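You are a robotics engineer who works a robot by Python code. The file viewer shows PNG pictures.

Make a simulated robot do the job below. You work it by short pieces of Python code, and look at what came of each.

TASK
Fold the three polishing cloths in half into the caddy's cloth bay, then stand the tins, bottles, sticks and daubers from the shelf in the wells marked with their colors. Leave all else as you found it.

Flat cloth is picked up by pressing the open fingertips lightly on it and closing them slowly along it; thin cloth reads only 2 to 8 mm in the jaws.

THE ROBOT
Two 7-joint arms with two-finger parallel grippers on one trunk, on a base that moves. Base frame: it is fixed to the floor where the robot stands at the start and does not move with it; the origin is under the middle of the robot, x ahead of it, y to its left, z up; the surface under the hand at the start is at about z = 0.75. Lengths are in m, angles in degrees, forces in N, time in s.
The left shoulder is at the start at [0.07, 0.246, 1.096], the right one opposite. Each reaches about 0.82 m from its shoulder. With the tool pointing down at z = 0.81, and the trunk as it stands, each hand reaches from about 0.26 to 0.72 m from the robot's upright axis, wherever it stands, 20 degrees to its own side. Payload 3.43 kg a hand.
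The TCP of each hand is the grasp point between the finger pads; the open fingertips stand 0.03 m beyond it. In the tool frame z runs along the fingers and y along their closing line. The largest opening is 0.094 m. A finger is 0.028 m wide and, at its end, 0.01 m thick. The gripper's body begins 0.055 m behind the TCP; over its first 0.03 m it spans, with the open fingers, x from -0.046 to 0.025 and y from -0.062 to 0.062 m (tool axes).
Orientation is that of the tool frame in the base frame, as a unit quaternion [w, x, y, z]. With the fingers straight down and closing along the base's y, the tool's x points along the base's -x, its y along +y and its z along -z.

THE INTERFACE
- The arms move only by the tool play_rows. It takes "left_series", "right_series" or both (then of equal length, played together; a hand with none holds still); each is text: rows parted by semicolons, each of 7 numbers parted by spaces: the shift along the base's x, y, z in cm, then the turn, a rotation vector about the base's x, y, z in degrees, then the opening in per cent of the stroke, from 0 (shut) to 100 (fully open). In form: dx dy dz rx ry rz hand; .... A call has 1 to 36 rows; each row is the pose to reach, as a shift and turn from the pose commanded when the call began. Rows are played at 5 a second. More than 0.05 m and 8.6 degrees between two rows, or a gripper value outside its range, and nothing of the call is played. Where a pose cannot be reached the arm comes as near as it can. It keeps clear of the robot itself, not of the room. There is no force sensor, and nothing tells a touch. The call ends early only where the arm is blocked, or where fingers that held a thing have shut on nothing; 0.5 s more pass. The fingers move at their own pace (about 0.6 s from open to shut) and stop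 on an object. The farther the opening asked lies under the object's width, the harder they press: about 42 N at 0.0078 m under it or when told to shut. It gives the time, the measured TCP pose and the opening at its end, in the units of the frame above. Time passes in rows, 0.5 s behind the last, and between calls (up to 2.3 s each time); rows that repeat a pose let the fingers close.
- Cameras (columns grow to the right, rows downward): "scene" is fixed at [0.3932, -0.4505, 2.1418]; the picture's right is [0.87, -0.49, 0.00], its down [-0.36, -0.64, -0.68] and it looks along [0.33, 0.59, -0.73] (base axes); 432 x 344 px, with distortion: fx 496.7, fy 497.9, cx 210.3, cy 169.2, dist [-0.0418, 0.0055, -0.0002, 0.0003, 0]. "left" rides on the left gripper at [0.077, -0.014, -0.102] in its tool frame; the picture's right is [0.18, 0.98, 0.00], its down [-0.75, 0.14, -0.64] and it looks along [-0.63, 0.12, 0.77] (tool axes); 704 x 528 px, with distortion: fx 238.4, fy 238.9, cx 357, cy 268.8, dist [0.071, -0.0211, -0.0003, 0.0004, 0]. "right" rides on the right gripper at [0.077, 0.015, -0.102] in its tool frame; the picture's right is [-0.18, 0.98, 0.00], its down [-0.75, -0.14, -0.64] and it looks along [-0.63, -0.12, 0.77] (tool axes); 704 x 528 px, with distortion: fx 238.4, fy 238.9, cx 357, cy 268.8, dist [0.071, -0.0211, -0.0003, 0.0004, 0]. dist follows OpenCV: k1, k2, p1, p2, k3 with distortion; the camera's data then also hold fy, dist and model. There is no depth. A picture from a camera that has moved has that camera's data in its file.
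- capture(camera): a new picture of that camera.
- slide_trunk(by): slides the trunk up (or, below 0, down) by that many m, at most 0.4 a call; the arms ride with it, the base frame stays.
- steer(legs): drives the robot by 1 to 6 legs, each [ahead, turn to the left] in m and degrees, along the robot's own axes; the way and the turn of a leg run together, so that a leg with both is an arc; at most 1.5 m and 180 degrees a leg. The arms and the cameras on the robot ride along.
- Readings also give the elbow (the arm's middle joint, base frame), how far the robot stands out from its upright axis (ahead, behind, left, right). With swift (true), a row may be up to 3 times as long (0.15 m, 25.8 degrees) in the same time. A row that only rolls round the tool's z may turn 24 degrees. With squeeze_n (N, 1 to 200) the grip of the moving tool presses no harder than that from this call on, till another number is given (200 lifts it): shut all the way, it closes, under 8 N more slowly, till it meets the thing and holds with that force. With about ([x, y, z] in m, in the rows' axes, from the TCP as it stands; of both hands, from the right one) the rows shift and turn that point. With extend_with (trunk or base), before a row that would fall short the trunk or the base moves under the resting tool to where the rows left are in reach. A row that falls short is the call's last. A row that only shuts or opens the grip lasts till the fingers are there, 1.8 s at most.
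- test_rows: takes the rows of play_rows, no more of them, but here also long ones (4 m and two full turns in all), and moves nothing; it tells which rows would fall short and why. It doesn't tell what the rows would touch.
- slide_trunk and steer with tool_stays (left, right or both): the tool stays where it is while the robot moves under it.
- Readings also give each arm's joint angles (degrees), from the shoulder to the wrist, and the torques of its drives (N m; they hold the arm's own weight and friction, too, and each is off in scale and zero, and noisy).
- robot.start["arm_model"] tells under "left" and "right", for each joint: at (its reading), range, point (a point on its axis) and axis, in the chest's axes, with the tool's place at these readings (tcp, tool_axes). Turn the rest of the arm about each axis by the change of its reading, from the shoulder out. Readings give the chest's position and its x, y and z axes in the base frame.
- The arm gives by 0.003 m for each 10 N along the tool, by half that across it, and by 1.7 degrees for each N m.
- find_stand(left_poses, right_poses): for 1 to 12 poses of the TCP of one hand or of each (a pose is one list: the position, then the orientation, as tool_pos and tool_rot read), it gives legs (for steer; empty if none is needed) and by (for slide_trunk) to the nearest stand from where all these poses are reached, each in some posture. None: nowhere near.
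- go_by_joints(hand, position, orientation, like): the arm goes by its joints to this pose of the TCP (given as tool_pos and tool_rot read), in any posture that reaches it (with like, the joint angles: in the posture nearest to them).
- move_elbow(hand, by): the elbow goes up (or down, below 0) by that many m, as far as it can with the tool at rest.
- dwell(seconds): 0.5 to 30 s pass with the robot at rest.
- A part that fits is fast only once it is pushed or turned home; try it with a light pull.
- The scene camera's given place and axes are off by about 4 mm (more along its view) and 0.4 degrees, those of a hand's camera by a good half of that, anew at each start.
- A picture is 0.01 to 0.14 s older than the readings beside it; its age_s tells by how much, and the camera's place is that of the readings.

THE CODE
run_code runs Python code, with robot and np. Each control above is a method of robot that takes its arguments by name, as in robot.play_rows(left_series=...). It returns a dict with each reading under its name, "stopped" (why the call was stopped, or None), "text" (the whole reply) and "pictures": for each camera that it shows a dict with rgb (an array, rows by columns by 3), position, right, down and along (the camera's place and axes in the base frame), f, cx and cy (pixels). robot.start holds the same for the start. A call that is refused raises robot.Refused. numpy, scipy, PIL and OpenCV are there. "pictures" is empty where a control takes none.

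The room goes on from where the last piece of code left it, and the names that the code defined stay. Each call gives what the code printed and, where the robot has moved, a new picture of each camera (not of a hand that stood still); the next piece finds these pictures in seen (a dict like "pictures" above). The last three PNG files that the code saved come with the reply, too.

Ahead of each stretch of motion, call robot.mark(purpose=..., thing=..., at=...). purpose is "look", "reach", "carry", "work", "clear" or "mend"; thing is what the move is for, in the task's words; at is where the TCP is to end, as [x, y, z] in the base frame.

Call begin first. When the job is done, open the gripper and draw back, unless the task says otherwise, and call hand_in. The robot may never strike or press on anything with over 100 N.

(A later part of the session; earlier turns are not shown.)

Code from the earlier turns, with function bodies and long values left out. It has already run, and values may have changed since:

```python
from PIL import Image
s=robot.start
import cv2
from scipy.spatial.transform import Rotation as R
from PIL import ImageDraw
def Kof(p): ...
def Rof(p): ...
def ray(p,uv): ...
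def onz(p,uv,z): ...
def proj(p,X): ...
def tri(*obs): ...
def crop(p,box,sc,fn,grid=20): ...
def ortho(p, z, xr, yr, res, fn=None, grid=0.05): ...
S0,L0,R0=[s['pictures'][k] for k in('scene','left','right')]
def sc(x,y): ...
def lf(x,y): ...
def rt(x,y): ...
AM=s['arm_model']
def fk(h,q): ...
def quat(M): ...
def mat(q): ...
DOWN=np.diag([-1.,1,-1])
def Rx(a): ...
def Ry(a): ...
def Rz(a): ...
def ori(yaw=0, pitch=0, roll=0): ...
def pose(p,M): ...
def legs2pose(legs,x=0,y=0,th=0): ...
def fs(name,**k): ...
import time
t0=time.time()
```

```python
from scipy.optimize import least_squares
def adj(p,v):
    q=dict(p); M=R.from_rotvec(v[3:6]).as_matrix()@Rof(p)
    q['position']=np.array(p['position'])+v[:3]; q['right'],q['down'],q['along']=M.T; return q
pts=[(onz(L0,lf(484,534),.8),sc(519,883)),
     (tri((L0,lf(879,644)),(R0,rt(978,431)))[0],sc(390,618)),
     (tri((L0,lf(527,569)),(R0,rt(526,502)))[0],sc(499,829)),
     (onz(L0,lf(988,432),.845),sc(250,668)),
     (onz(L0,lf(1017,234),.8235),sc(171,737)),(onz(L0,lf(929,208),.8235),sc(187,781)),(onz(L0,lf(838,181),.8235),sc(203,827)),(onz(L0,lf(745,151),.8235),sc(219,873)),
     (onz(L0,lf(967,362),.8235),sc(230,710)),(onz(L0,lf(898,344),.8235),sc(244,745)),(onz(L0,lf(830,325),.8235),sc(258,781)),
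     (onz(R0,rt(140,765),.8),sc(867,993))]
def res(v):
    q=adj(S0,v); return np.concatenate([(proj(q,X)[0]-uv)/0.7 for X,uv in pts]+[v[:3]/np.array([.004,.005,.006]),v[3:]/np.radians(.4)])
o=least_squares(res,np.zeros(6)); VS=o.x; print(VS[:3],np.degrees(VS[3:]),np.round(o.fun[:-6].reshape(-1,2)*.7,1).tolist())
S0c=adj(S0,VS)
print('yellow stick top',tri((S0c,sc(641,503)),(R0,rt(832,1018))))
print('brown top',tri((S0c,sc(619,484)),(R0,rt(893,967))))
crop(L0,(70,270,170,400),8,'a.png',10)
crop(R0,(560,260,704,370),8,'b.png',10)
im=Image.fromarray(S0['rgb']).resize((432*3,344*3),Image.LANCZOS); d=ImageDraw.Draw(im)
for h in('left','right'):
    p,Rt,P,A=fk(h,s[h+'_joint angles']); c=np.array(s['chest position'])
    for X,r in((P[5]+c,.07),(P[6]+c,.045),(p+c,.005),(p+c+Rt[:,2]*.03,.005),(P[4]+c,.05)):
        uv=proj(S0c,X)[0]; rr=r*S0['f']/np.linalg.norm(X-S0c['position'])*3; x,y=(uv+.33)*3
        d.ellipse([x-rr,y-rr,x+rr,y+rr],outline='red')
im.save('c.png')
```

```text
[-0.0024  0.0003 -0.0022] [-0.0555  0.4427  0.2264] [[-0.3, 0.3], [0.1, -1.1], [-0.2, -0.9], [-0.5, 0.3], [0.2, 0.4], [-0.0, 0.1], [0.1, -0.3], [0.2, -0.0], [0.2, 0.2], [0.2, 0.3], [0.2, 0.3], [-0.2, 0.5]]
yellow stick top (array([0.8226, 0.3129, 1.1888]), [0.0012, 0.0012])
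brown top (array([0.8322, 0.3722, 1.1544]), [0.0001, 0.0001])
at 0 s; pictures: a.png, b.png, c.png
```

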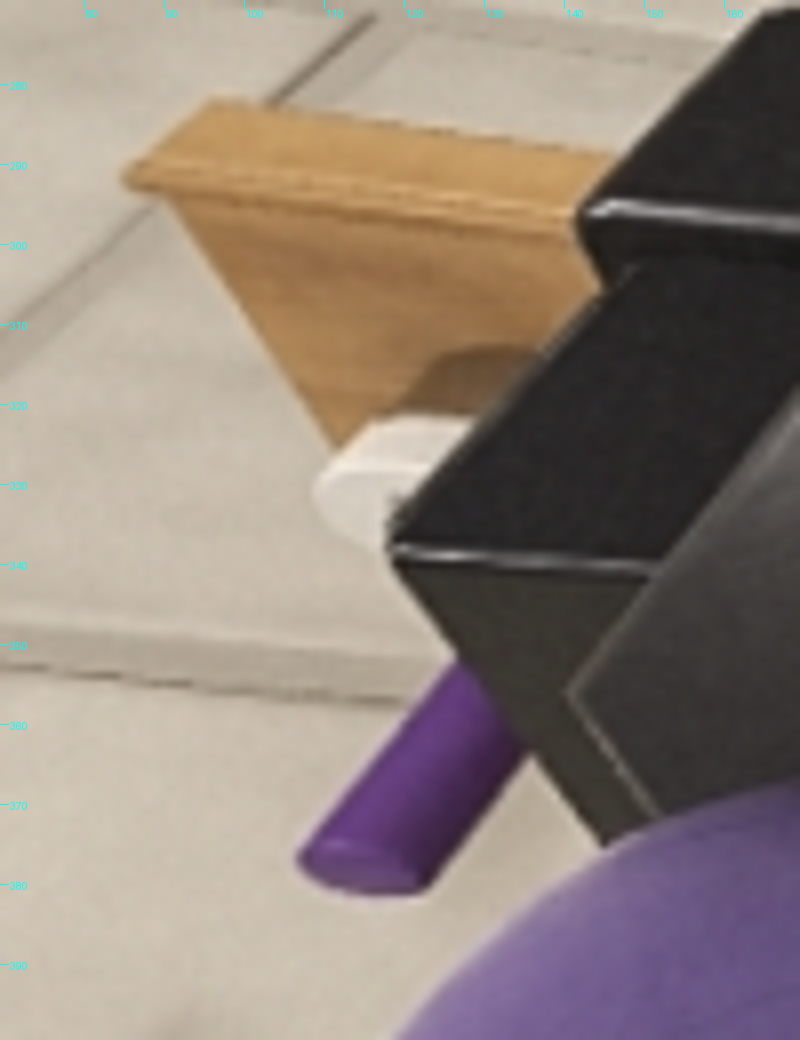

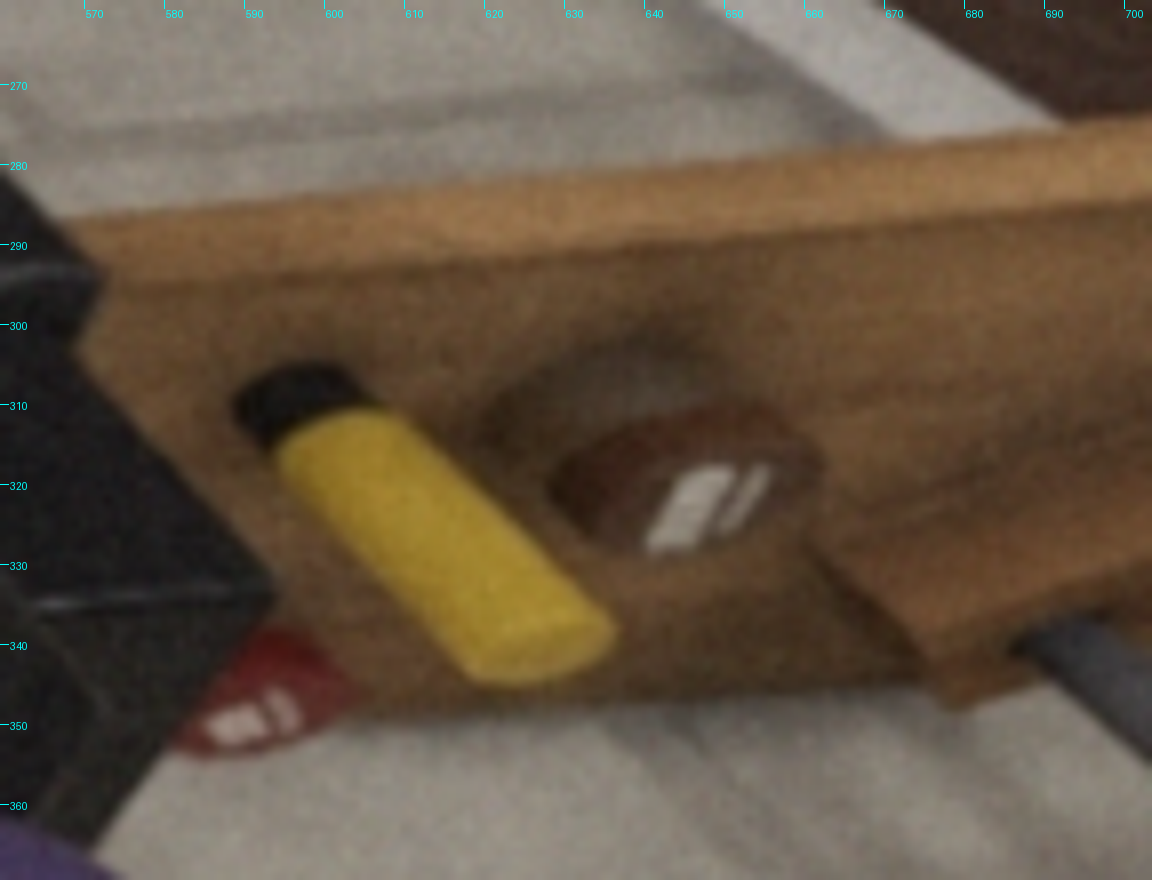

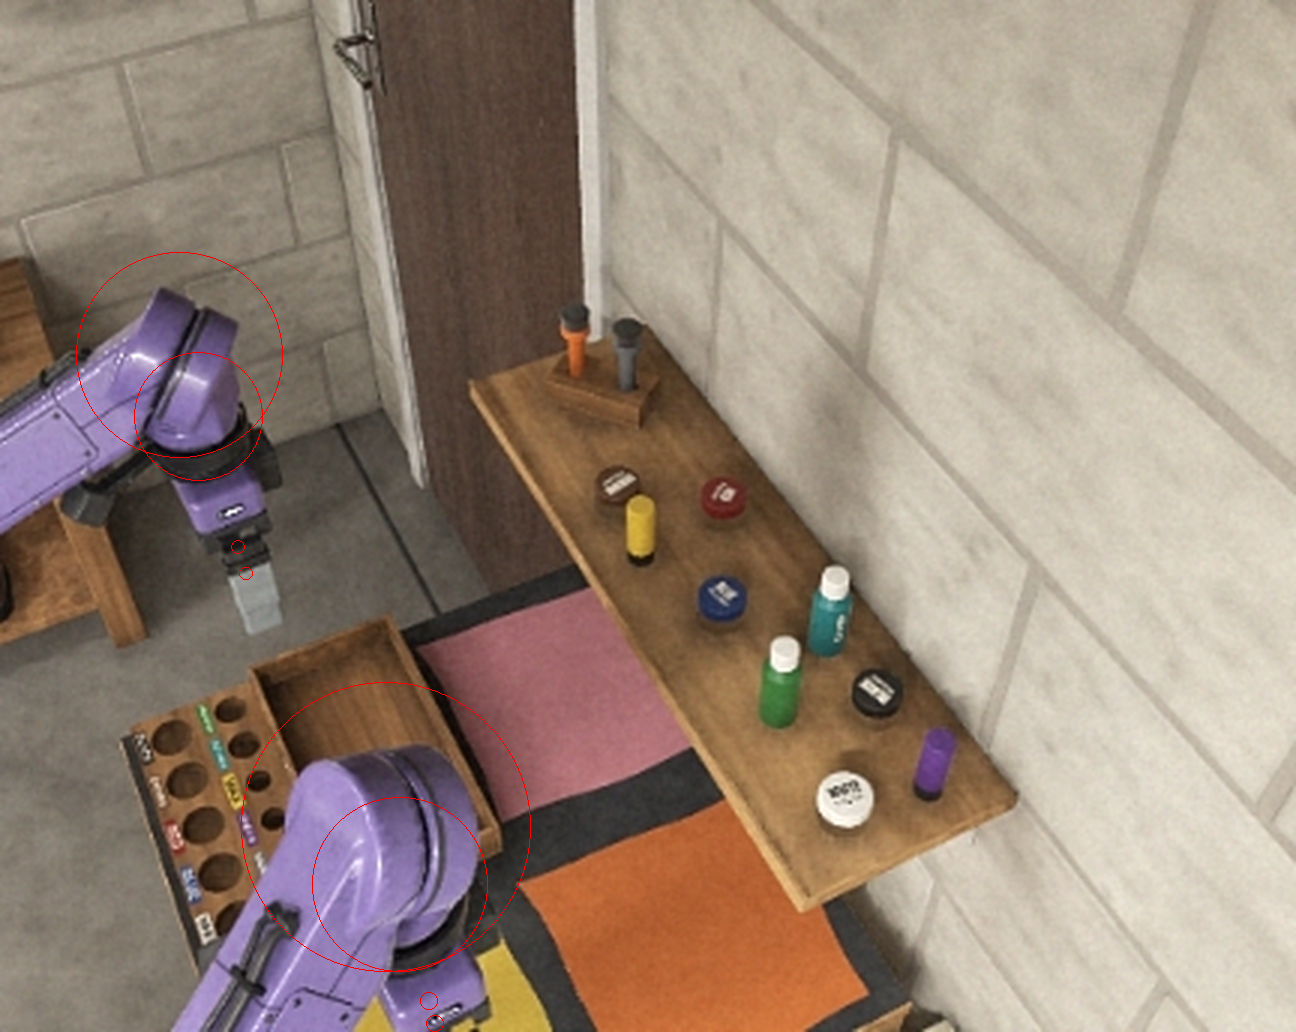

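```python
print('shelf corner top',tri((S0c,sc(805,897)),(L0,(85,291.3))))
print('shelf corner bot',tri((S0c,sc(803,911)),(L0,(96.5,282))))
print('purple top',tri((S0c,sc(939,738)),(L0,(115,377.5))))
print('white top',tri((S0c,sc(845,796)),(L0,(124,332))))
print('red top',tri((S0c,sc(724,494)),(R0,(592,349))))
print('yellow foot',tri((S0c,sc(641,555)),(R0,(597,309.5))))
for uv in[(566,286.5),(704,273.5)]: print(onz(R0,uv,1.105))
LO={h:np.array(AM[h]['range'])[:,0] for h in AM}; HI={h:np.array(AM[h]['range'])[:,1] for h in AM}
def ik(h,p,M,q0,base=(0,0,0),cz=1.0964,iters=60):
    B=Rz(base[2]); pc=B.T@(np.array(p)-np.array([base[0],base[1],cz])); Mc=B.T@M
    q=np.array(q0,float)
    for i in range(iters):
        t,Rt,P,A=fk(h,q)
        e=np.concatenate([pc-t,.3*R.from_matrix(Mc@Rt.T).as_rotvec()])
        if np.linalg.norm(e)<2e-4: break
        J=np.vstack([np.cross(A,t-P).T,.3*A.T])
        for _ in range(3):
            dq=np.degrees(J.T@np.linalg.solve(J@J.T+4e-4*np.eye(6),e))
            blk=((q>=HI[h]-2.01)&(dq>0))|((q<=LO[h]+2.01)&(dq<0))
            if not blk.any(): break
            J[:,blk]=0
        m=np.abs(dq).max(); dq*=min(1,12/max(m,1e-9))
        q=np.clip(q+dq,LO[h]+2,HI[h]-2)
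    t,Rt,P,A=fk(h,q)
    return q,np.linalg.norm(e),(B@P.T).T+np.array([base[0],base[1],cz])
def oriC(h,yaw=0,lean=0,pitch=0):
    # cloth grip: closing along x, camera outward, wrist leaning outward by lean, fingers pitched forward
    sg=1 if h=='left' else -1
    return Rz(yaw)@Ry(-pitch)@Rx(-sg*lean)@Rz(-sg*90)@DOWN
print(oriC('left',0,20,0),oriC('right',0,20,0))
def rel(p,M,base):
    B=Rz(base[2]); return pose(B.T@(np.array(p)-np.array([base[0],base[1],0])),B.T@M)
base=(0.19,0.28,-2)
keys={'yellow':(0.472,0.118,.83,0),'orange':(0.762,0.105,.83,0),'pink':(0.795,0.42,.83,0),'bayhi':(0.62,0.435,1.0,15),'baylo':(0.52,0.435,.85,20)}
for lean in(0,20):
  for k,(x,y,z,pt) in keys.items():
    out=[]
    for h,sg,q0 in(('left',1,[60,40,-20,90,60,120,30]),('right',-1,[60,40,-20,90,60,-120,0])):
        P_=[x,y+sg*.08,z]; M=oriC(h,-2,lean,pt)
        r=robot.find_stand(**{h+'_poses':[rel(P_,M,base)]})
        out.append((None if r['legs'] is None else tuple(float(v) for v in legs2pose(r['legs'])),r['by']))
    print(lean,k,out)
```

```text
shelf corner top (array([ 0.7567, -0.0468,  1.1339]), [0.0008, 0.0008])
shelf corner bot (array([ 0.7568, -0.047 ,  1.1126]), [0.0006, 0.0006])
purple top (array([ 0.8932, -0.0138,  1.1995]), [0.0006, 0.0006])
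white top (array([ 0.8209, -0.0016,  1.158 ]), [0.0011, 0.0011])
red top (array([0.9084, 0.314 , 1.155 ]), [0.0, 0.0])
yellow foot (array([0.819 , 0.3082, 1.1276]), [0.0003, 0.0003])
[0.7717 0.256  1.105 ]
[0.7797 0.4722 1.105 ]
[[-0.      1.      0.    ]
 [ 0.9397  0.     -0.342 ]
 [-0.342  -0.     -0.9397]] [[-0.     -1.      0.    ]
 [-0.9397  0.      0.342 ]
 [-0.342   0.     -0.9397]]
0 yellow [((0.0, 0.0, 0.0), 0.0), ((0.0, 0.0, 0.0), 0.1)]
0 orange [((0.075, -0.075, 0.0), 0.0), ((0.075, 0.0, 0.0), 0.0)]
0 pink [((0.075, 0.0, 0.0), 0.0), ((0.075, 0.15, 0.0), 0.0)]
0 bayhi [((0.0, 0.0, 0.0), 0.0), ((0.0, 0.0, 0.0), 0.0)]
0 baylo [((-0.075, 0.0, 0.0), 0.0), ((0.0, 0.0, 0.0), -0.1)]
20 yellow [((0.0, 0.0, 0.0), 0.0), ((0.0, 0.0, 0.0), 0.1)]
20 orange [((0.075, -0.075, 0.0), 0.0), ((0.075, 0.0, 0.0), 0.0)]
20 pink [((0.075, 0.0, 0.0), 0.0), ((0.075, 0.075, 0.0), 0.0)]
20 bayhi [((0.0, 0.0, 0.0), 0.0), ((0.0, 0.0, 0.0), 0.0)]
20 baylo [((0.0, 0.0, 0.0), 0.1), ((0.0, 0.0, 0.0), 0.0)]
at 0 s; pictures: scene
```

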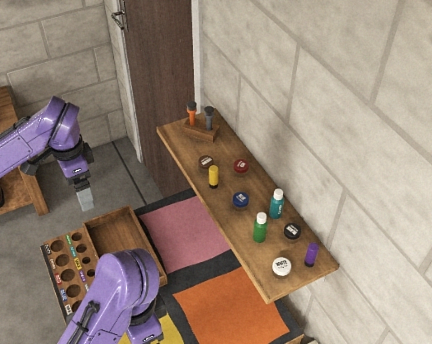

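```python
from scipy.spatial.transform import Slerp
ST=dict(s)
def cur(h): return np.array(ST[h+'_tool_pos']),mat(ST[h+'_tool_rot'])
def row(p0,M0,p,M,g):
    d=(np.array(p)-p0)*100; rv=np.degrees(R.from_matrix(M@M0.T).as_rotvec())
    return ' '.join('%.3f'%v for v in list(d)+list(rv)+[g])
def test1(**hp):
    kw={}
    for h,L in hp.items():
        p0,M0=cur(h); kw[h+'_series']='; '.join(row(p0,M0,p,M,50) for p,M in L)
    return robot.test_rows(**kw)['text']
def relp(p,M,base):
    B=Rz(base[2]); return B.T@(np.array(p)-np.array([base[0],base[1],0])),B.T@M
for k,(x,y,z,pt) in keys.items():
    print('---',k)
    print(test1(left=[relp([x,y+.08,z+.15],oriC('left',-2,15,pt),base),relp([x,y+.08,z],oriC('left',-2,15,pt),base)],right=[relp([x,y-.08,z+.15],oriC('right',-2,15,pt),base),relp([x,y-.08,z],oriC('right',-2,15,pt),base)]))
    for h,sg in(('left',1),('right',-1)):
        q,e,P=ik(h,[x,y+sg*.08,z],oriC(h,-2,15,pt),[60,40,-20,90,60,120*sg,30],base); print(h,q.round(),round(e,4),P[3])
```

```text
--- yellow
right hand would fall short: row 1, 2 (row 1: joint 4 at its end (1 is at the shoulder); short by 0.036 m and 8.0 degrees; the last pose is in reach with the trunk moved by 0.05 m; with extend_with the robot looks for a place from which the rows are in reach)
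left [ 77.  18.  85. 123.  44.  89. 170.] 0.0 [0.5467 0.5746 1.0278]
right [145.  12.  -5. 142.  94. -10. 170.] 0.0513 [ 0.4361 -0.0357  1.3111]
--- orange
every row is in reach
left [ 99.  -4.  56.  56. 112.  67. 118.] 0.0001 [0.5532 0.4708 1.1253]
right [114.  34.  36.  79. 122.  61.  91.] 0.0001 [ 0.4842 -0.1236  1.1768]
--- pink
every row is in reach
left [109.  35.  43.  74. 116.  67.  89.] 0.0 [0.516  0.6641 1.1574]
right [101. -16.  36.  40. 139.  68. 103.] 0.0001 [0.5282 0.1166 1.1236]
--- bayhi
every row is in reach
left [168.  71.  23. 130.  90.  76. 112.] 0.0001 [0.3265 0.7917 1.194 ]
right [158.  -9.  44. 105. 156.  38. 131.] 0.0 [0.3776 0.0948 1.3509]
--- baylo
left hand would fall short: row 1, 2 (row 1: joint 4 at its end (1 is at the shoulder); short by 0.051 m and 13.0 degrees; the last pose is in reach with the trunk moved by 0.1 m; with extend_with the robot looks for a place from which the rows are in reach)
left [158.  30. -11. 142. 146.   1.  95.] 0.0473 [0.3944 0.6712 1.3135]
right [-38. -21. 121. 129. 162. -98. -36.] 0.0666 [0.1058 0.1639 0.8821]
at 0 s; pictures: scene
```

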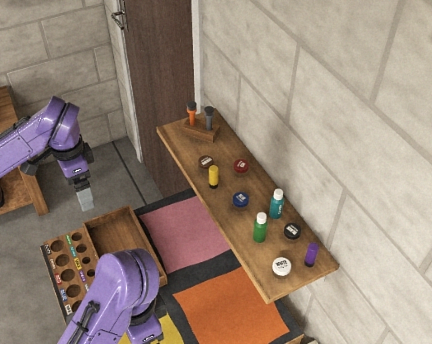

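```python
CMD={h:[np.array(ST[h+'_tool_pos']),mat(ST[h+'_tool_rot']),100.] for h in('left','right')}
VIEWS=[]
def keep(pics,tag):
    for c,p in pics.items():
        d=dict(p); d['cam']=c; d['tag']=tag
        if c!='scene': d['tp'],d['tM']=cur(c); d['gw']=ST[c+'_grip_width']
        VIEWS.append(d)
keep(s['pictures'],'start')
def upd(r,tag=''):
    for k,v in r.items():
        if k not in('pictures',): ST[k]=v
    keep(r.get('pictures') or {},tag)
    return r
def resync(*hs):
    for h in hs or('left','right'): CMD[h][0],CMD[h][1]=cur(h)
def show(r=None):
    print('t',ST['t'],'stopped',ST.get('stopped'),'base',ST['robot x, y, heading'],'chest',ST['chest position'])
    for h in('left','right'):
        p,M=cur(h); print(h,p,'err mm',((p-CMD[h][0])*1000).round(1),'deg',np.degrees(R.from_matrix(M@CMD[h][1].T).as_rotvec()).round(1),'w',ST[h+'_grip_width'],'q',ST[h+'_joint angles'],'tq',ST[h+'_joint torques'])
def dense(start,wps,blend=0.35,n=60):
    # polyline through waypoints (p,M,g) with rounded corners; parameter runs one unit per leg
    W=[start]+list(wps); K=len(W)-1
    P=np.array([w[0] for w in W],float); G=np.array([w[2] for w in W],float)
    Q=np.array([R.from_matrix(w[1]).as_quat() for w in W])
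    for i in range(1,len(Q)):
        if Q[i]@Q[i-1]<0: Q[i]=-Q[i]
    V=np.hstack([P,Q,G[:,None]]); u=np.linspace(0,K,K*n+1); out=[]
    def lin(t):
        i=min(int(t),K-1); f=t-i; return V[i]*(1-f)+V[i+1]*f
    for t in u:
        k=int(round(t)); b=blend[k-1] if isinstance(blend,(list,tuple)) and 0<k<K else (blend if not isinstance(blend,(list,tuple)) else 0)
        if 0<k<K and b>0 and abs(t-k)<b:
            f=(t-k+b)/(2*b); out.append((1-f)**2*lin(k-b)+2*f*(1-f)*V[k]+f*f*lin(k+b))
        else: out.append(lin(t))
    return u,np.array(out)
def plan(step=0.04,rot=7.,blend=0.35,slow=None,gstep=25.,**hw):
    # hw: hand -> list of (p,M,g) of equal length; slow: per-leg speed factors
    D={h:dense(tuple(CMD[h]),w,blend) for h,w in hw.items()}
    u=list(D.values())[0][0]; c=np.zeros(len(u)-1)
    for h,(u,V) in D.items():
        r=R.from_quat(V[:,3:7]); da=np.degrees((r[1:]*r[:-1].inv()).magnitude())
        c=np.maximum.reduce([c,np.linalg.norm(np.diff(V[:,:3],axis=0),axis=1)/step,da/rot,np.abs(np.diff(V[:,7]))/gstep])
    if slow is not None: c=c/np.array(slow)[np.minimum(u[:-1].astype(int),len(slow)-1)]
    S=np.concatenate([[0],np.cumsum(c+1e-9)]); T=S[-1]
    a=min(1.5,T/2+.01); N=max(1,int(np.ceil(T+a))); a=min(a,N/2); tt=np.arange(1,N+1.); v=T/(N-a)
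    ss=np.where(tt<a,v*tt**2/(2*a),np.where(tt>N-a,T-v*(N-tt)**2/(2*a),v*(tt-a/2)))
    out={}
    for h,(u,V) in D.items():
        X=np.array([np.interp(ss,S,V[:,j]) for j in range(8)]).T
        out[h]=[(x[:3],R.from_quat(x[3:7]).as_matrix(),float(np.clip(x[7],0,100))) for x in X]
    return out
def series(pl,i0=0,i1=36,frm=None):
    return {h+'_series':'; '.join(row(CMD[h][0],CMD[h][1],p,M,g) for p,M,g in L[i0:i1]) for h,L in pl.items()}
def test(pl):
    n=len(list(pl.values())[0])
    if n>36:
        idx=np.unique(np.linspace(0,n-1,36).round().astype(int)); pl={h:[L[i] for i in idx] for h,L in pl.items()}
    return n,robot.test_rows(**series(pl))['text']
def play(pl,tag='',**kw):
    n=len(list(pl.values())[0]); k=int(np.ceil(n/36)); m=int(np.ceil(n/k))
    for i in range(0,n,m):
        r=robot.play_rows(**series(pl,i,i+m),**kw)
        for h,L in pl.items(): CMD[h]=list(L[min(i+m,n)-1])
        upd(r,tag)
        if r['stopped'] or 'short' in r['text']:
            print('!!',r['text'][:600]); break
    show(); return r
pl=plan(left=[([0.40,0.10,1.13],oriC('left',0,8,0),70),([0.34,-0.04,1.06],oriC('left',0,15,0),48)],
        right=[([0.40,-0.20,1.15],oriC('right',0,5,0),70),([0.34,-0.25,1.06],oriC('right',0,10,0),48)])
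print(test(pl))
pl=plan(left=[([0.34,-0.04,1.06],oriC('left',0,15,0),48)],right=[([0.34,-0.25,1.06],oriC('right',0,10,0),48)])
print(test(pl))
for uv in[(330,140),(335,210),(300,200),(118,235)]: print(onz(R0,uv,.78),onz(R0,uv,1.05))
```

```text
(18, 'every row is in reach')
(15, 'every row is in reach')
[ 0.5109 -0.1561  0.78  ] [ 0.4597 -0.1178  1.05  ]
[ 0.6904 -0.1894  0.78  ] [ 0.5654 -0.1374  1.05  ]
[ 0.6425 -0.2807  0.78  ] [ 0.5372 -0.1912  1.05  ]
[ 0.6562 -0.8696  0.78  ] [ 0.5453 -0.5382  1.05  ]
at 0 s; pictures: scene
```

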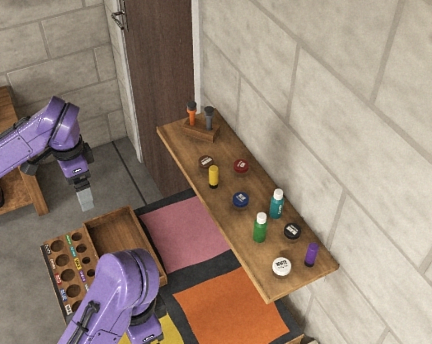

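```python
robot.mark(purpose='reach',thing='yellow polishing cloth',at=[0.34,-0.04,1.06])
r=play(pl,'ready'); print(r['text'])
```

```text
t 3.6 stopped None base [-0.0001, -0.0019, 0.2] chest [0.0002, 0.0002, 1.0962]
left [ 0.3399 -0.0399  1.0603] err mm [-0.1  0.1  0.3] deg [-0.   0.1  0.1] w 0.046 q [130.5, 24.4, 79.5, 114.7, 105.6, 79.6, 151.3] tq [10.14, 1.97, 6.87, -3.89, -0.05, -0.2, -0.09]
right [ 0.3401 -0.2495  1.0603] err mm [0.1 0.5 0.3] deg [ 0.1  0.1 -0.2] w 0.0469 q [145.0, 79.2, 63.2, 131.8, -18.5, -117.7, 4.3] tq [7.6, -6.23, 7.04, -2.99, 0.1, -0.03, -0.01]
t: 3.6
left_tool_pos: [0.3399, -0.0399, 1.0603]
left_tool_rot: [0.092, 0.7, 0.701, -0.093]
left_grip_width: 0.046
left_joint angles: [130.5, 24.4, 79.5, 114.7, 105.6, 79.6, 151.3]
left_joint torques: [10.14, 1.97, 6.87, -3.89, -0.05, -0.2, -0.09]
left_elbow: [0.283, 0.339, 1.271]
right_tool_pos: [0.3401, -0.2495, 1.0603]
right_tool_rot: [0.062, -0.703, 0.705, 0.063]
right_grip_width: 0.0469
right_joint angles: [145.0, 79.2, 63.2, 131.8, -18.5, -117.7, 4.3]
right_joint torques: [7.6, -6.23, 7.04, -2.99, 0.1, -0.03, -0.01]
right_elbow: [0.127, -0.526, 1.155]
left joints allow a turn about the tool's z of: [320.0, -20.0]
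right joints allow a turn about the tool's z of: [170.0, -180.0]
trunk travel left (down, up): [-0.676, 0.164]
robot x, y, heading: [-0.0001, -0.0019, 0.2]
stands out: [0.4, 0.27, 0.4, 0.6]
chest position: [0.0002, 0.0002, 1.0962]
chest axes: [[1.0, 0.0, -0.0001], [0.0, 1.0, -0.0002], [0.0001, 0.0002, 1.0]]
at 4 s; pictures: scene, right, left
```

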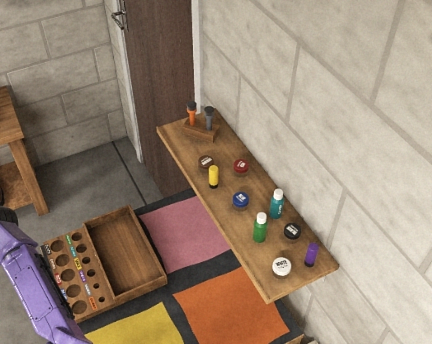

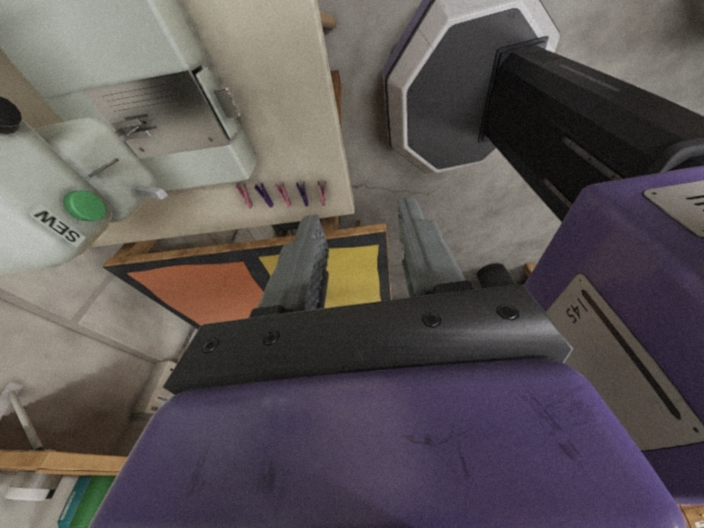

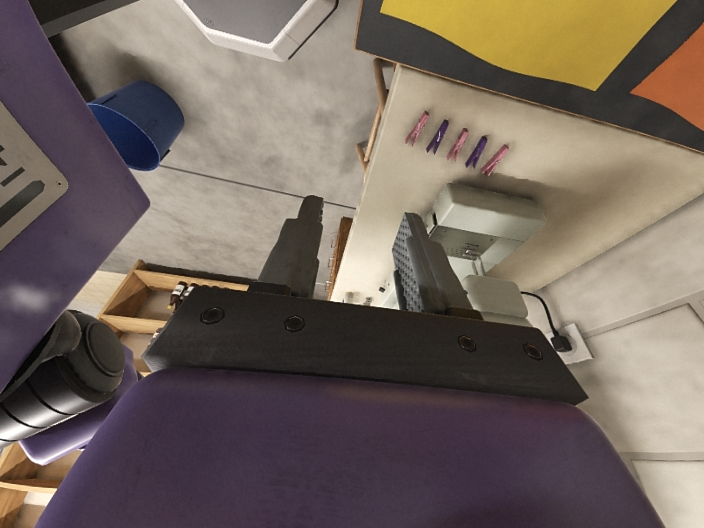

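```python
def last(c):
    return [v for v in VIEWS if v['cam']==c][-1]
L1,R1,S1=last('left'),last('right'),adj(last('scene'),VS)
a=ortho(R1,0.25,(-0.35,0.6),(-0.45,0.5),0.0015); b=ortho(L1,0.25,(-0.35,0.6),(-0.45,0.5),0.0015)
im=Image.new('RGB',(a.width*2,a.height)); im.paste(a,(0,0)); im.paste(b,(a.width,0)); im.save('a.png')
crop(R1,(90,0,570,330),3,'b.png')
ortho(S1,0.80,(0.25,1.0),(-0.1,0.65),0.0007,'c.png')
```

```text
at 4 s; pictures: a.png, b.png, c.png
```

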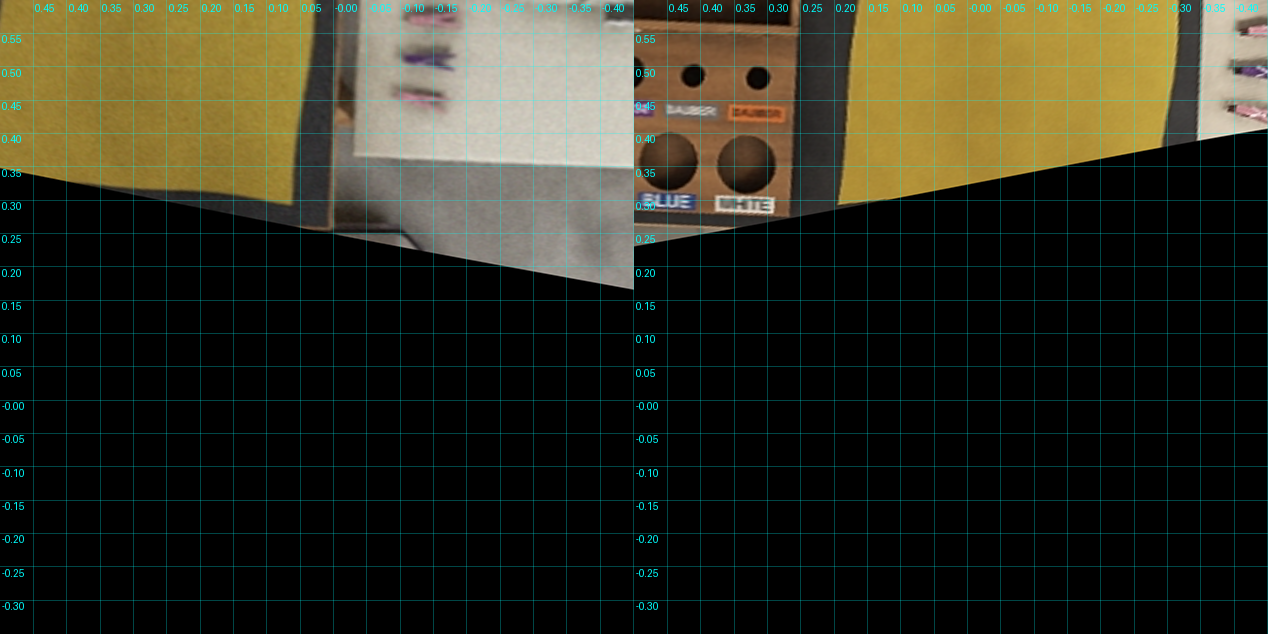

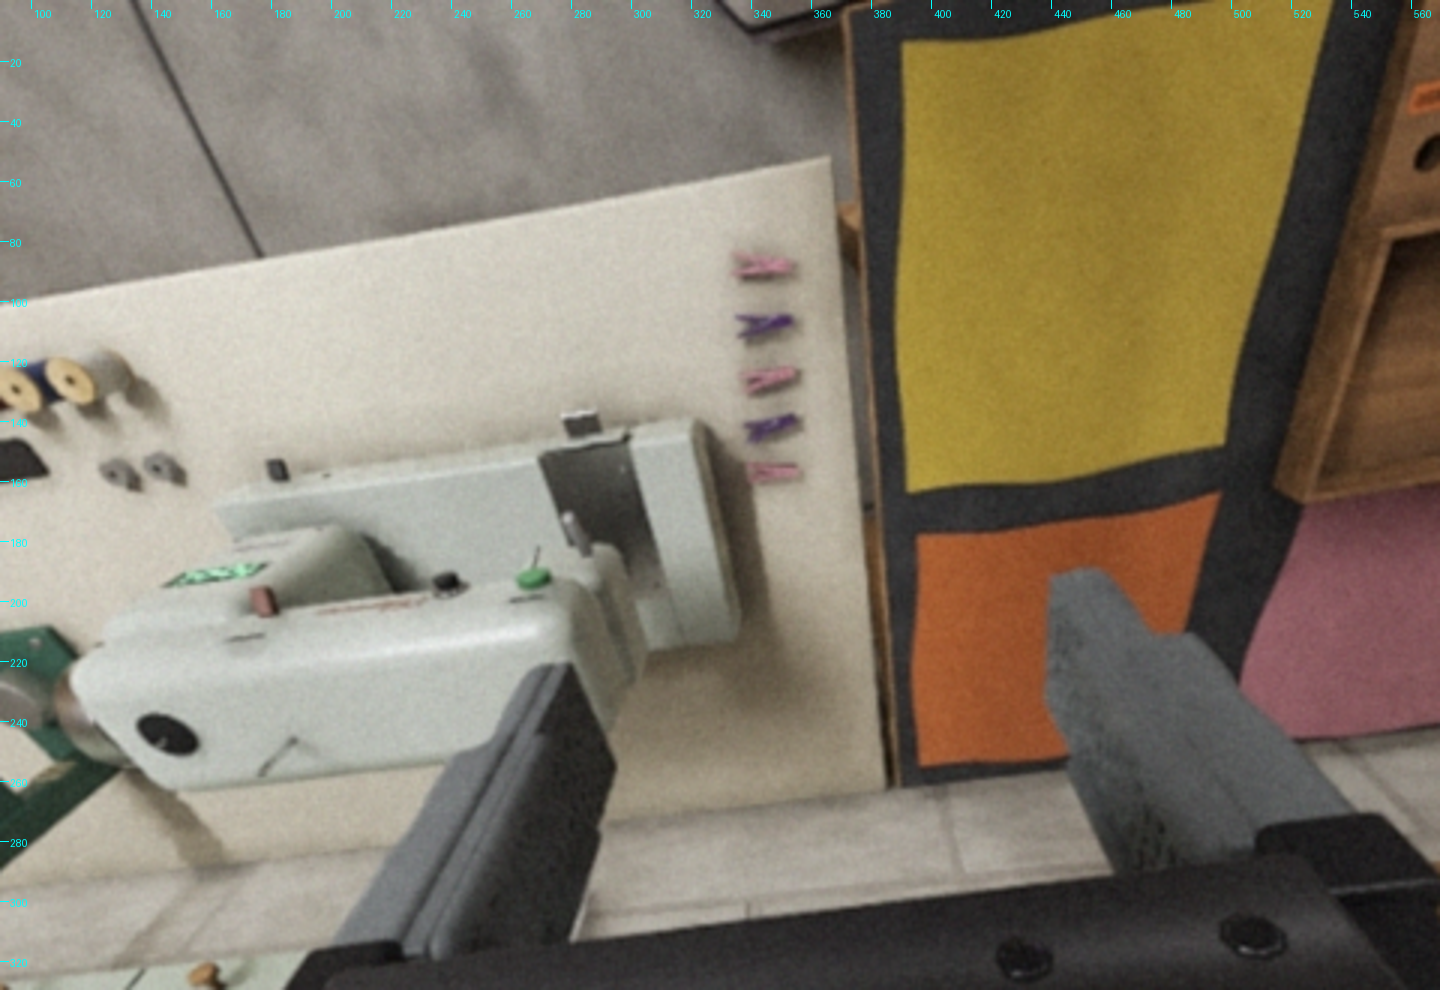

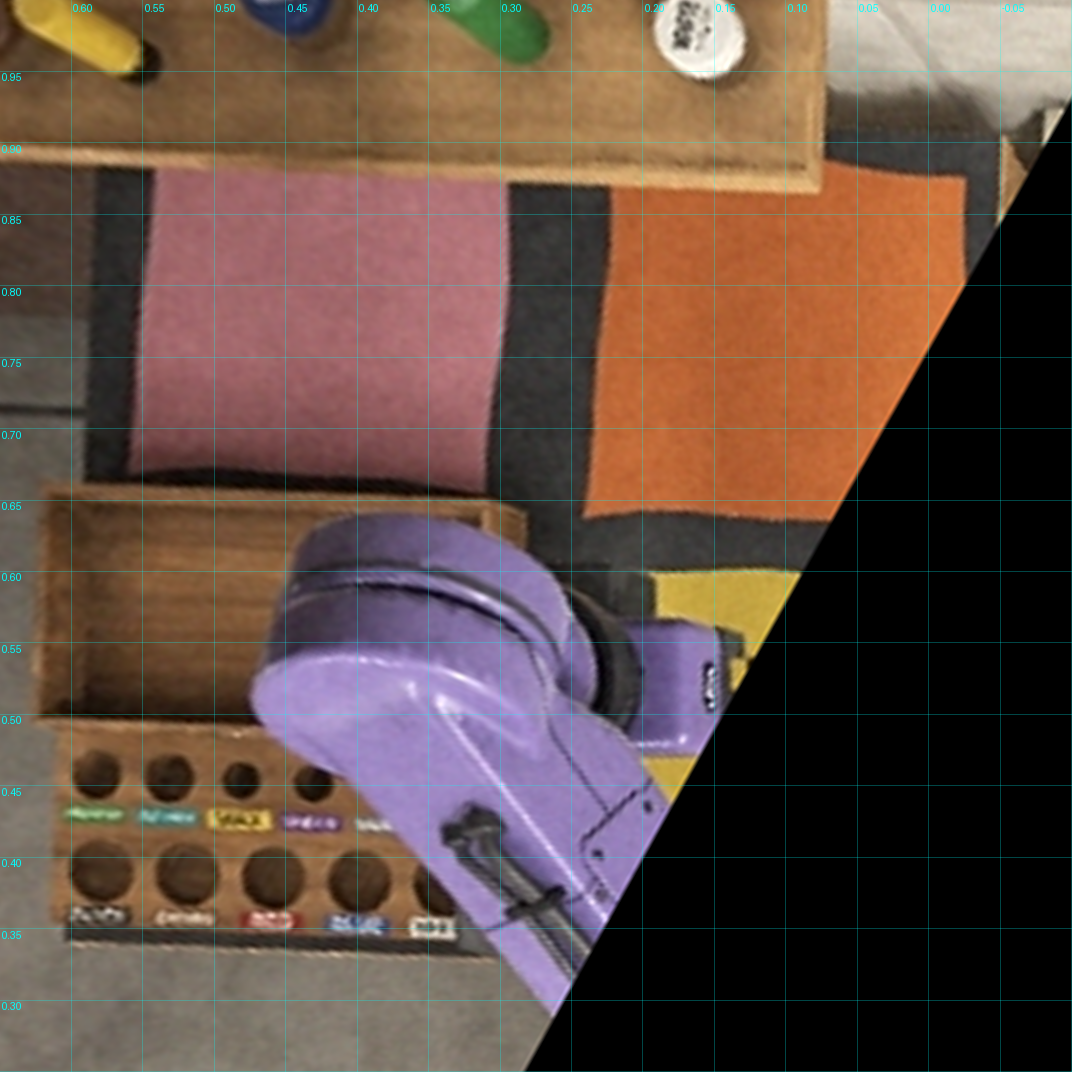

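```python
def snap(tag,cams=('scene','left','right')):
    out=[]
    for c in cams:
        r=robot.capture(camera=c); upd(r,tag); out.append(last(c))
    return out
S1,L1,R1=snap('ready'); S1=adj(S1,VS); print(ST['t'])
a=ortho(R1,0.25,(-0.35,0.6),(-0.45,0.5),0.0015); b=ortho(L1,0.25,(-0.35,0.6),(-0.45,0.5),0.0015)
im=Image.new('RGB',(a.width*2,a.height)); im.paste(a,(0,0)); im.paste(b,(a.width,0)); im.save('a.png')
crop(R1,(90,0,570,330),3,'b.png')
ortho(S1,0.80,(0.25,1.0),(-0.1,0.65),0.0007,'c.png')
```

```text
3.6
at 4 s; pictures: a.png, b.png, c.png
```

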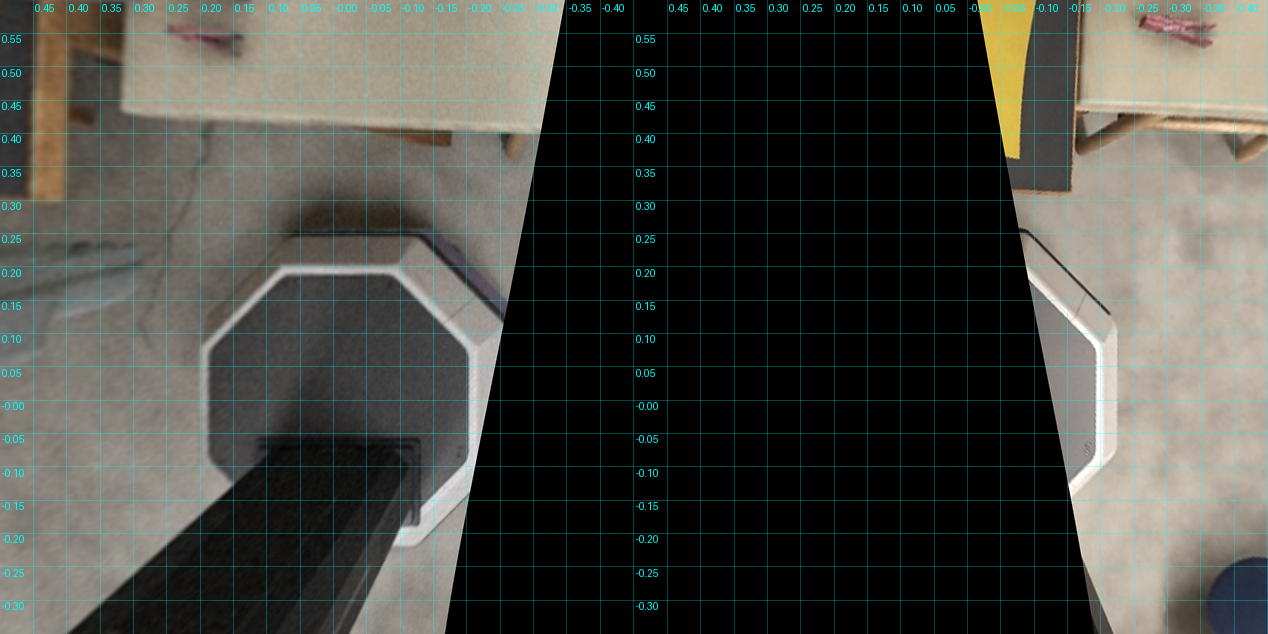

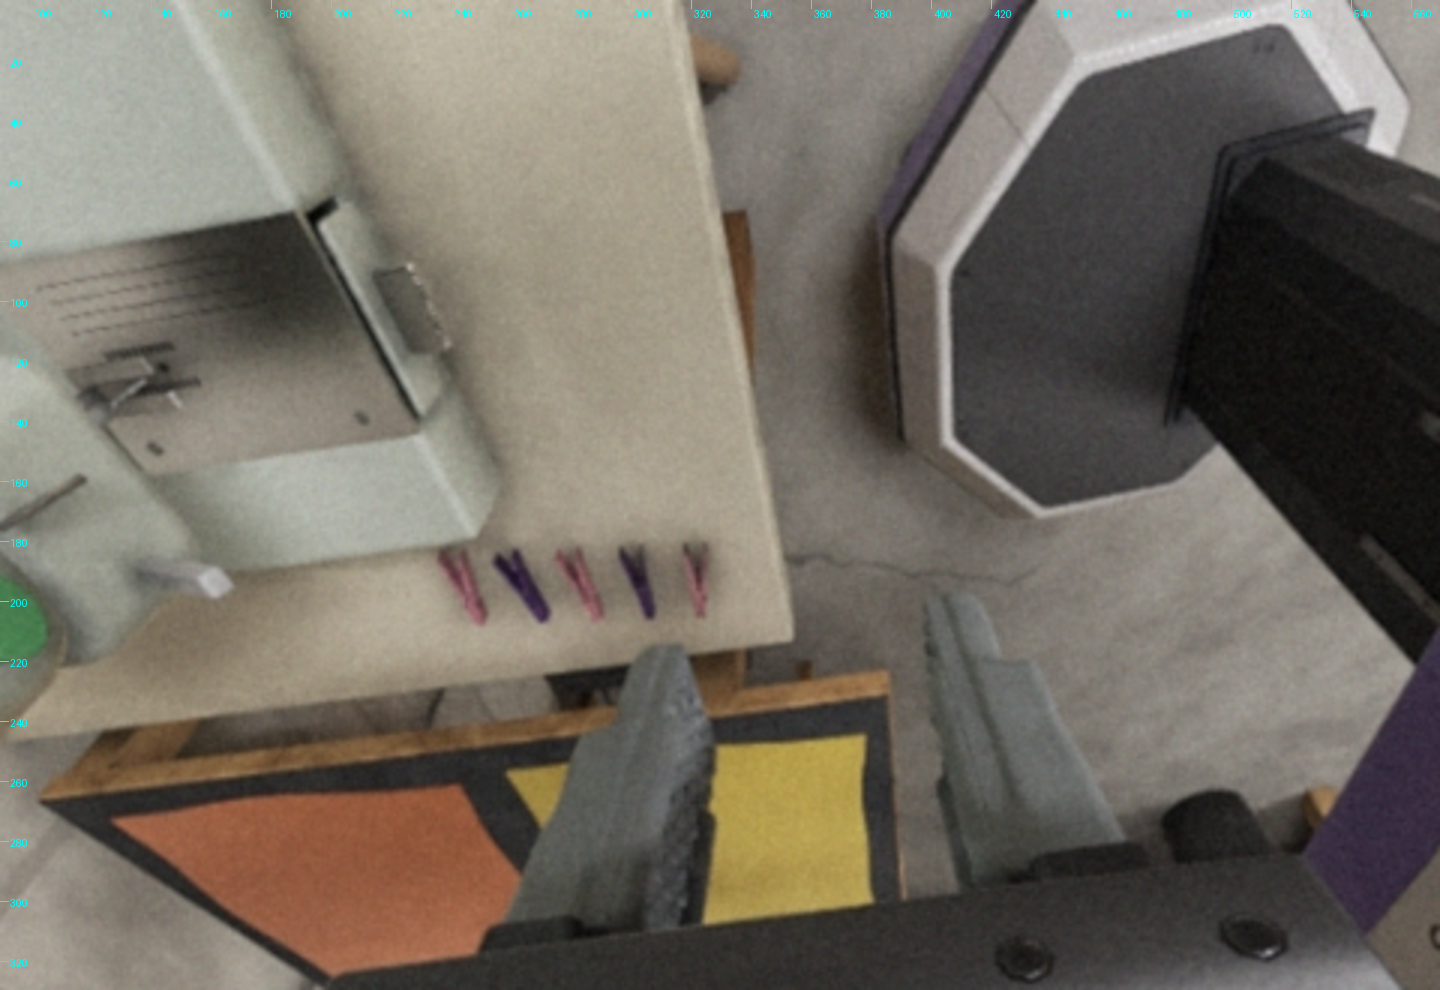

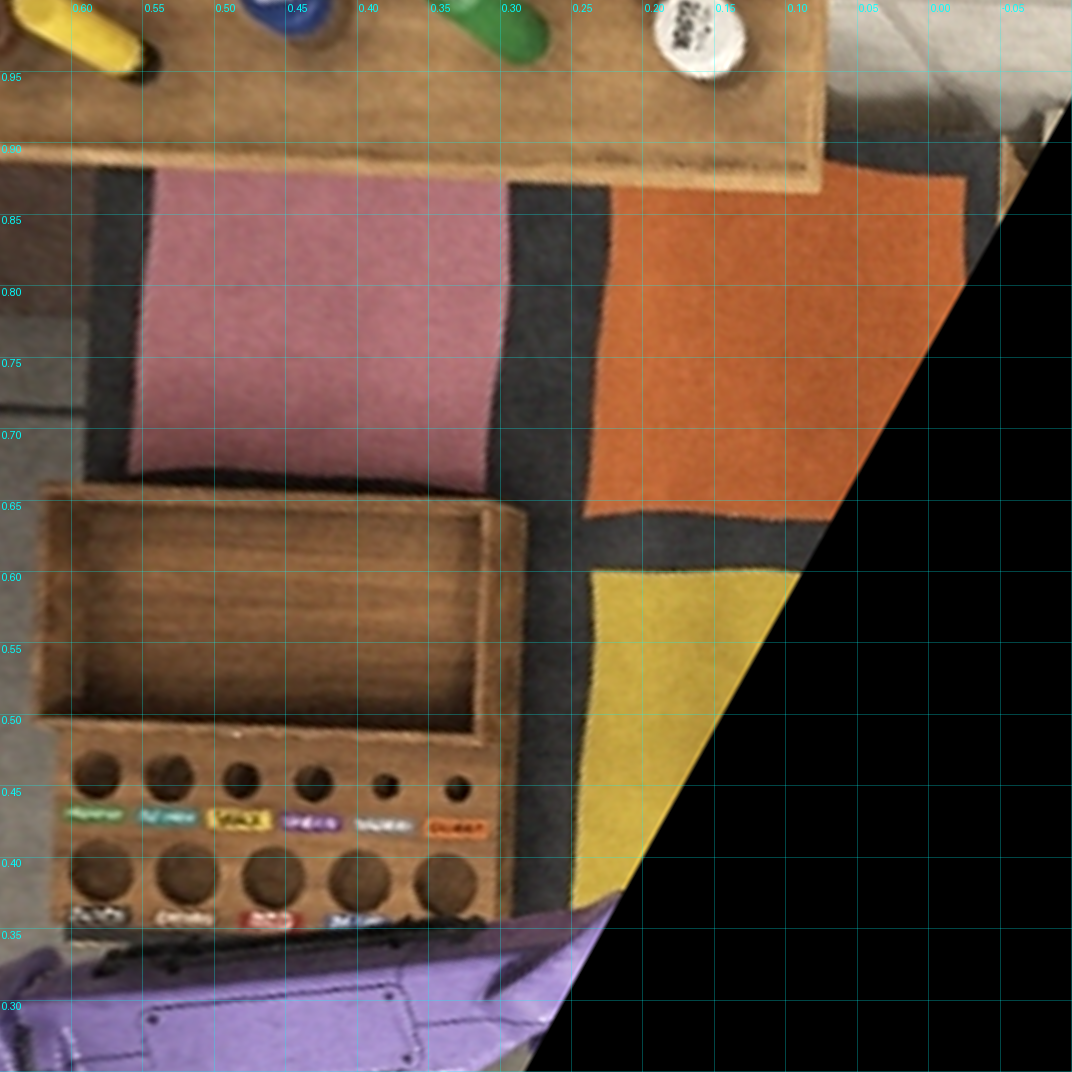

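```python
gb=tri((R0,(268,191)),(R1,(86,207)))
print('green button',gb)
legs=[[0,75],[0.215,0],[0.12*np.radians(75),-75]]
print(legs2pose(legs))
if gb[0][2]<1.05 or np.hypot(*gb[0][:2])>0.66:
    robot.mark(purpose='reach',thing='yellow polishing cloth',at=[0.51,0.26,1.06])
    r=upd(robot.steer(legs=[[float(a),float(b)] for a,b in legs])); resync(); print(r['text'])
    S2,L2,R2=snap('stand')
```

```text
green button (array([ 0.5359, -0.2681,  0.9848]), [0.0014, 0.0014])
(np.float64(0.172), np.float64(0.297), np.float64(0.0))
t: 11.9
left_tool_pos: [0.5117, 0.2575, 1.0606]
left_tool_rot: [0.092, 0.701, 0.701, -0.094]
left_grip_width: 0.046
left_joint angles: [130.5, 24.3, 79.5, 114.7, 105.6, 79.6, 151.4]
left_joint torques: [10.85, 2.43, 6.83, -4.24, 0.07, -0.12, -0.05]
left_elbow: [0.456, 0.637, 1.271]
right_tool_pos: [0.5115, 0.0483, 1.0608]
right_tool_rot: [0.062, -0.703, 0.706, 0.062]
right_grip_width: 0.0469
right_joint angles: [145.2, 79.1, 63.1, 131.8, -18.4, -117.8, 4.2]
right_joint torques: [7.46, -5.99, 7.26, -3.58, 0.01, 0.1, -0.06]
right_elbow: [0.298, -0.228, 1.155]
trunk travel left (down, up): [-0.676, 0.164]
robot x, y, heading: [0.1685, 0.2988, -0.1]
stands out: [0.4, 0.27, 0.4, 0.6]
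chest position: [0.1721, 0.2987, 1.0962]
chest axes: [[1.0, -0.002, 0.0001], [0.002, 1.0, -0.0003], [-0.0001, 0.0003, 1.0]]
at 12 s; pictures: scene, right, left
```

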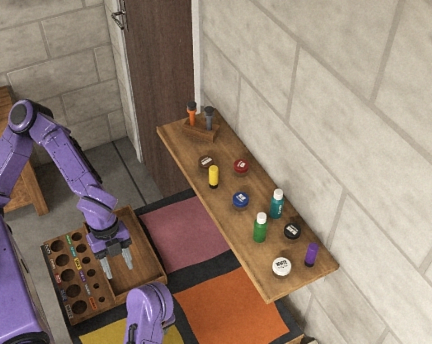

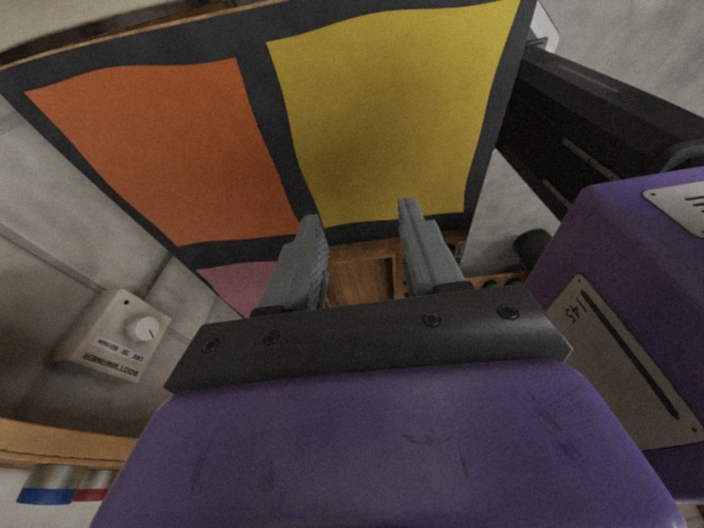

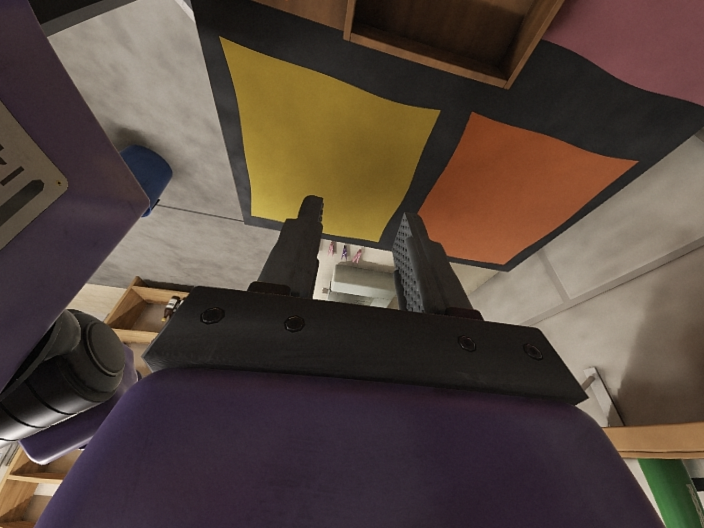

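```python
def subpix(p,uv,win=4):
    g=p['rgb'].astype(np.float32); g=cv2.GaussianBlur(g[...,0],(0,0),0.7)
    c=np.array([[uv]],np.float32); cv2.cornerSubPix(g,c,(win,win),(1,1),(3,40,0.001)); return c[0,0].astype(float)
C0={'ynr':(0.336,0.003),'ynl':(0.349,0.251),'yfl':(0.601,0.234),'yfr':(0.587,-0.016),'onl':(0.639,0.239),'onr':(0.624,-0.011),'ofl':(0.891,0.221),'ofr':(0.875,-0.027),'pfl':(0.921,0.541),'pfr':(0.907,0.291)}
vis={'L0':(L0,['ynl','yfl','yfr','onl','onr','ofl','pfl','pfr']),'R0':(R0,['ynr','yfl','yfr','onl','onr','ofr','pfl']),
     'L1':(L1,['ynr','yfr','onr']),'R1':(R1,['ynr','yfr','onr','ofr','ynl']),
     'L2':(L2,['ynl','ynr','yfl','onl','ofl','ofr']),'R2':(R2,['yfr','ynl','yfl','onr','ofr','ofl'])}
OBS=[]; tiles=[]
for vn,(p,names) in vis.items():
    for n_ in names:
        g=proj(p,list(C0[n_])+[.801])[0]; uv=subpix(p,g); OBS.append((p,n_,uv))
        t=Image.fromarray(p['rgb']).crop((int(uv[0])-9,int(uv[1])-9,int(uv[0])+10,int(uv[1])+10)).resize((152,152),Image.BICUBIC)
        d=ImageDraw.Draw(t); x,y=(uv-uv.astype(int)+9.5)*8; d.ellipse([x-2,y-2,x+2,y+2],fill='cyan'); d.text((2,2),vn+n_,fill='white'); tiles.append(t)
def sheet(tiles,fn,nc=8):
    w,h=tiles[0].size; im=Image.new('RGB',(w*nc,h*int(np.ceil(len(tiles)/nc))))
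    for i,t in enumerate(tiles): im.paste(t,(w*(i%nc),h*(i//nc)))
    im.save(fn)
sheet(tiles,'a.png')
def adjh(p,v):
    q=dict(p); T=p['tM']; M=T@R.from_rotvec(v[3:6]).as_matrix()@T.T@Rof(p)
    q['position']=np.array(p['position'])+T@v[:3]; q['right'],q['down'],q['along']=M.T; return q
names=list(C0)
def res(x):
    V={'left':x[:6],'right':x[6:12]}; z=x[12]; P=x[13:].reshape(-1,2); o=[]
    for p,n_,uv in OBS: o.append((proj(adjh(p,V[p['cam']]),list(P[names.index(n_)])+[z])[0]-uv)/.5)
    sg=np.array([.0015]*3+[np.radians(.2)]*3)
    return np.concatenate(o+[x[:6]/sg,x[6:12]/sg])
x0=np.concatenate([np.zeros(12),[.801],np.array([C0[n] for n in names]).ravel()])
o=least_squares(res,x0,loss='soft_l1'); x=o.x
cov=np.linalg.inv(o.jac.T@o.jac)
print('L',x[:3]*1000,np.degrees(x[3:6]),'R',x[6:9]*1000,np.degrees(x[9:12]),'z',x[12],np.sqrt(cov[12,12]))
print({n:x[13:].reshape(-1,2)[i].round(4).tolist() for i,n in enumerate(names)})
print((o.fun[:-12].reshape(-1,2)*.5).round(1).tolist())
VH={'left':x[:6],'right':x[6:12]}
def cal(p): return adj(p,VS) if p.get('cam','scene')=='scene' else adjh(p,VH[p['cam']])
ortho(cal(L2),x[12],(0.3,0.95),(-0.06,0.35),0.0006,'b.png'); ortho(cal(R2),x[12],(0.3,0.95),(-0.06,0.35),0.0006,'c.png')
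```

```text
Traceback (most recent call last):
  File "code14", line 30, in <module>
    o=least_squares(res,x0,loss='soft_l1'); x=o.x
  File "code14", line 26, in res
    for p,n_,uv in OBS: o.append((proj(adjh(p,V[p['cam']]),list(P[names.index(n_)])+[z])[0]-uv)/.5)
                                                ~^^^^^^^
KeyError: 'cam'
at 12 s; pictures: a.png
```

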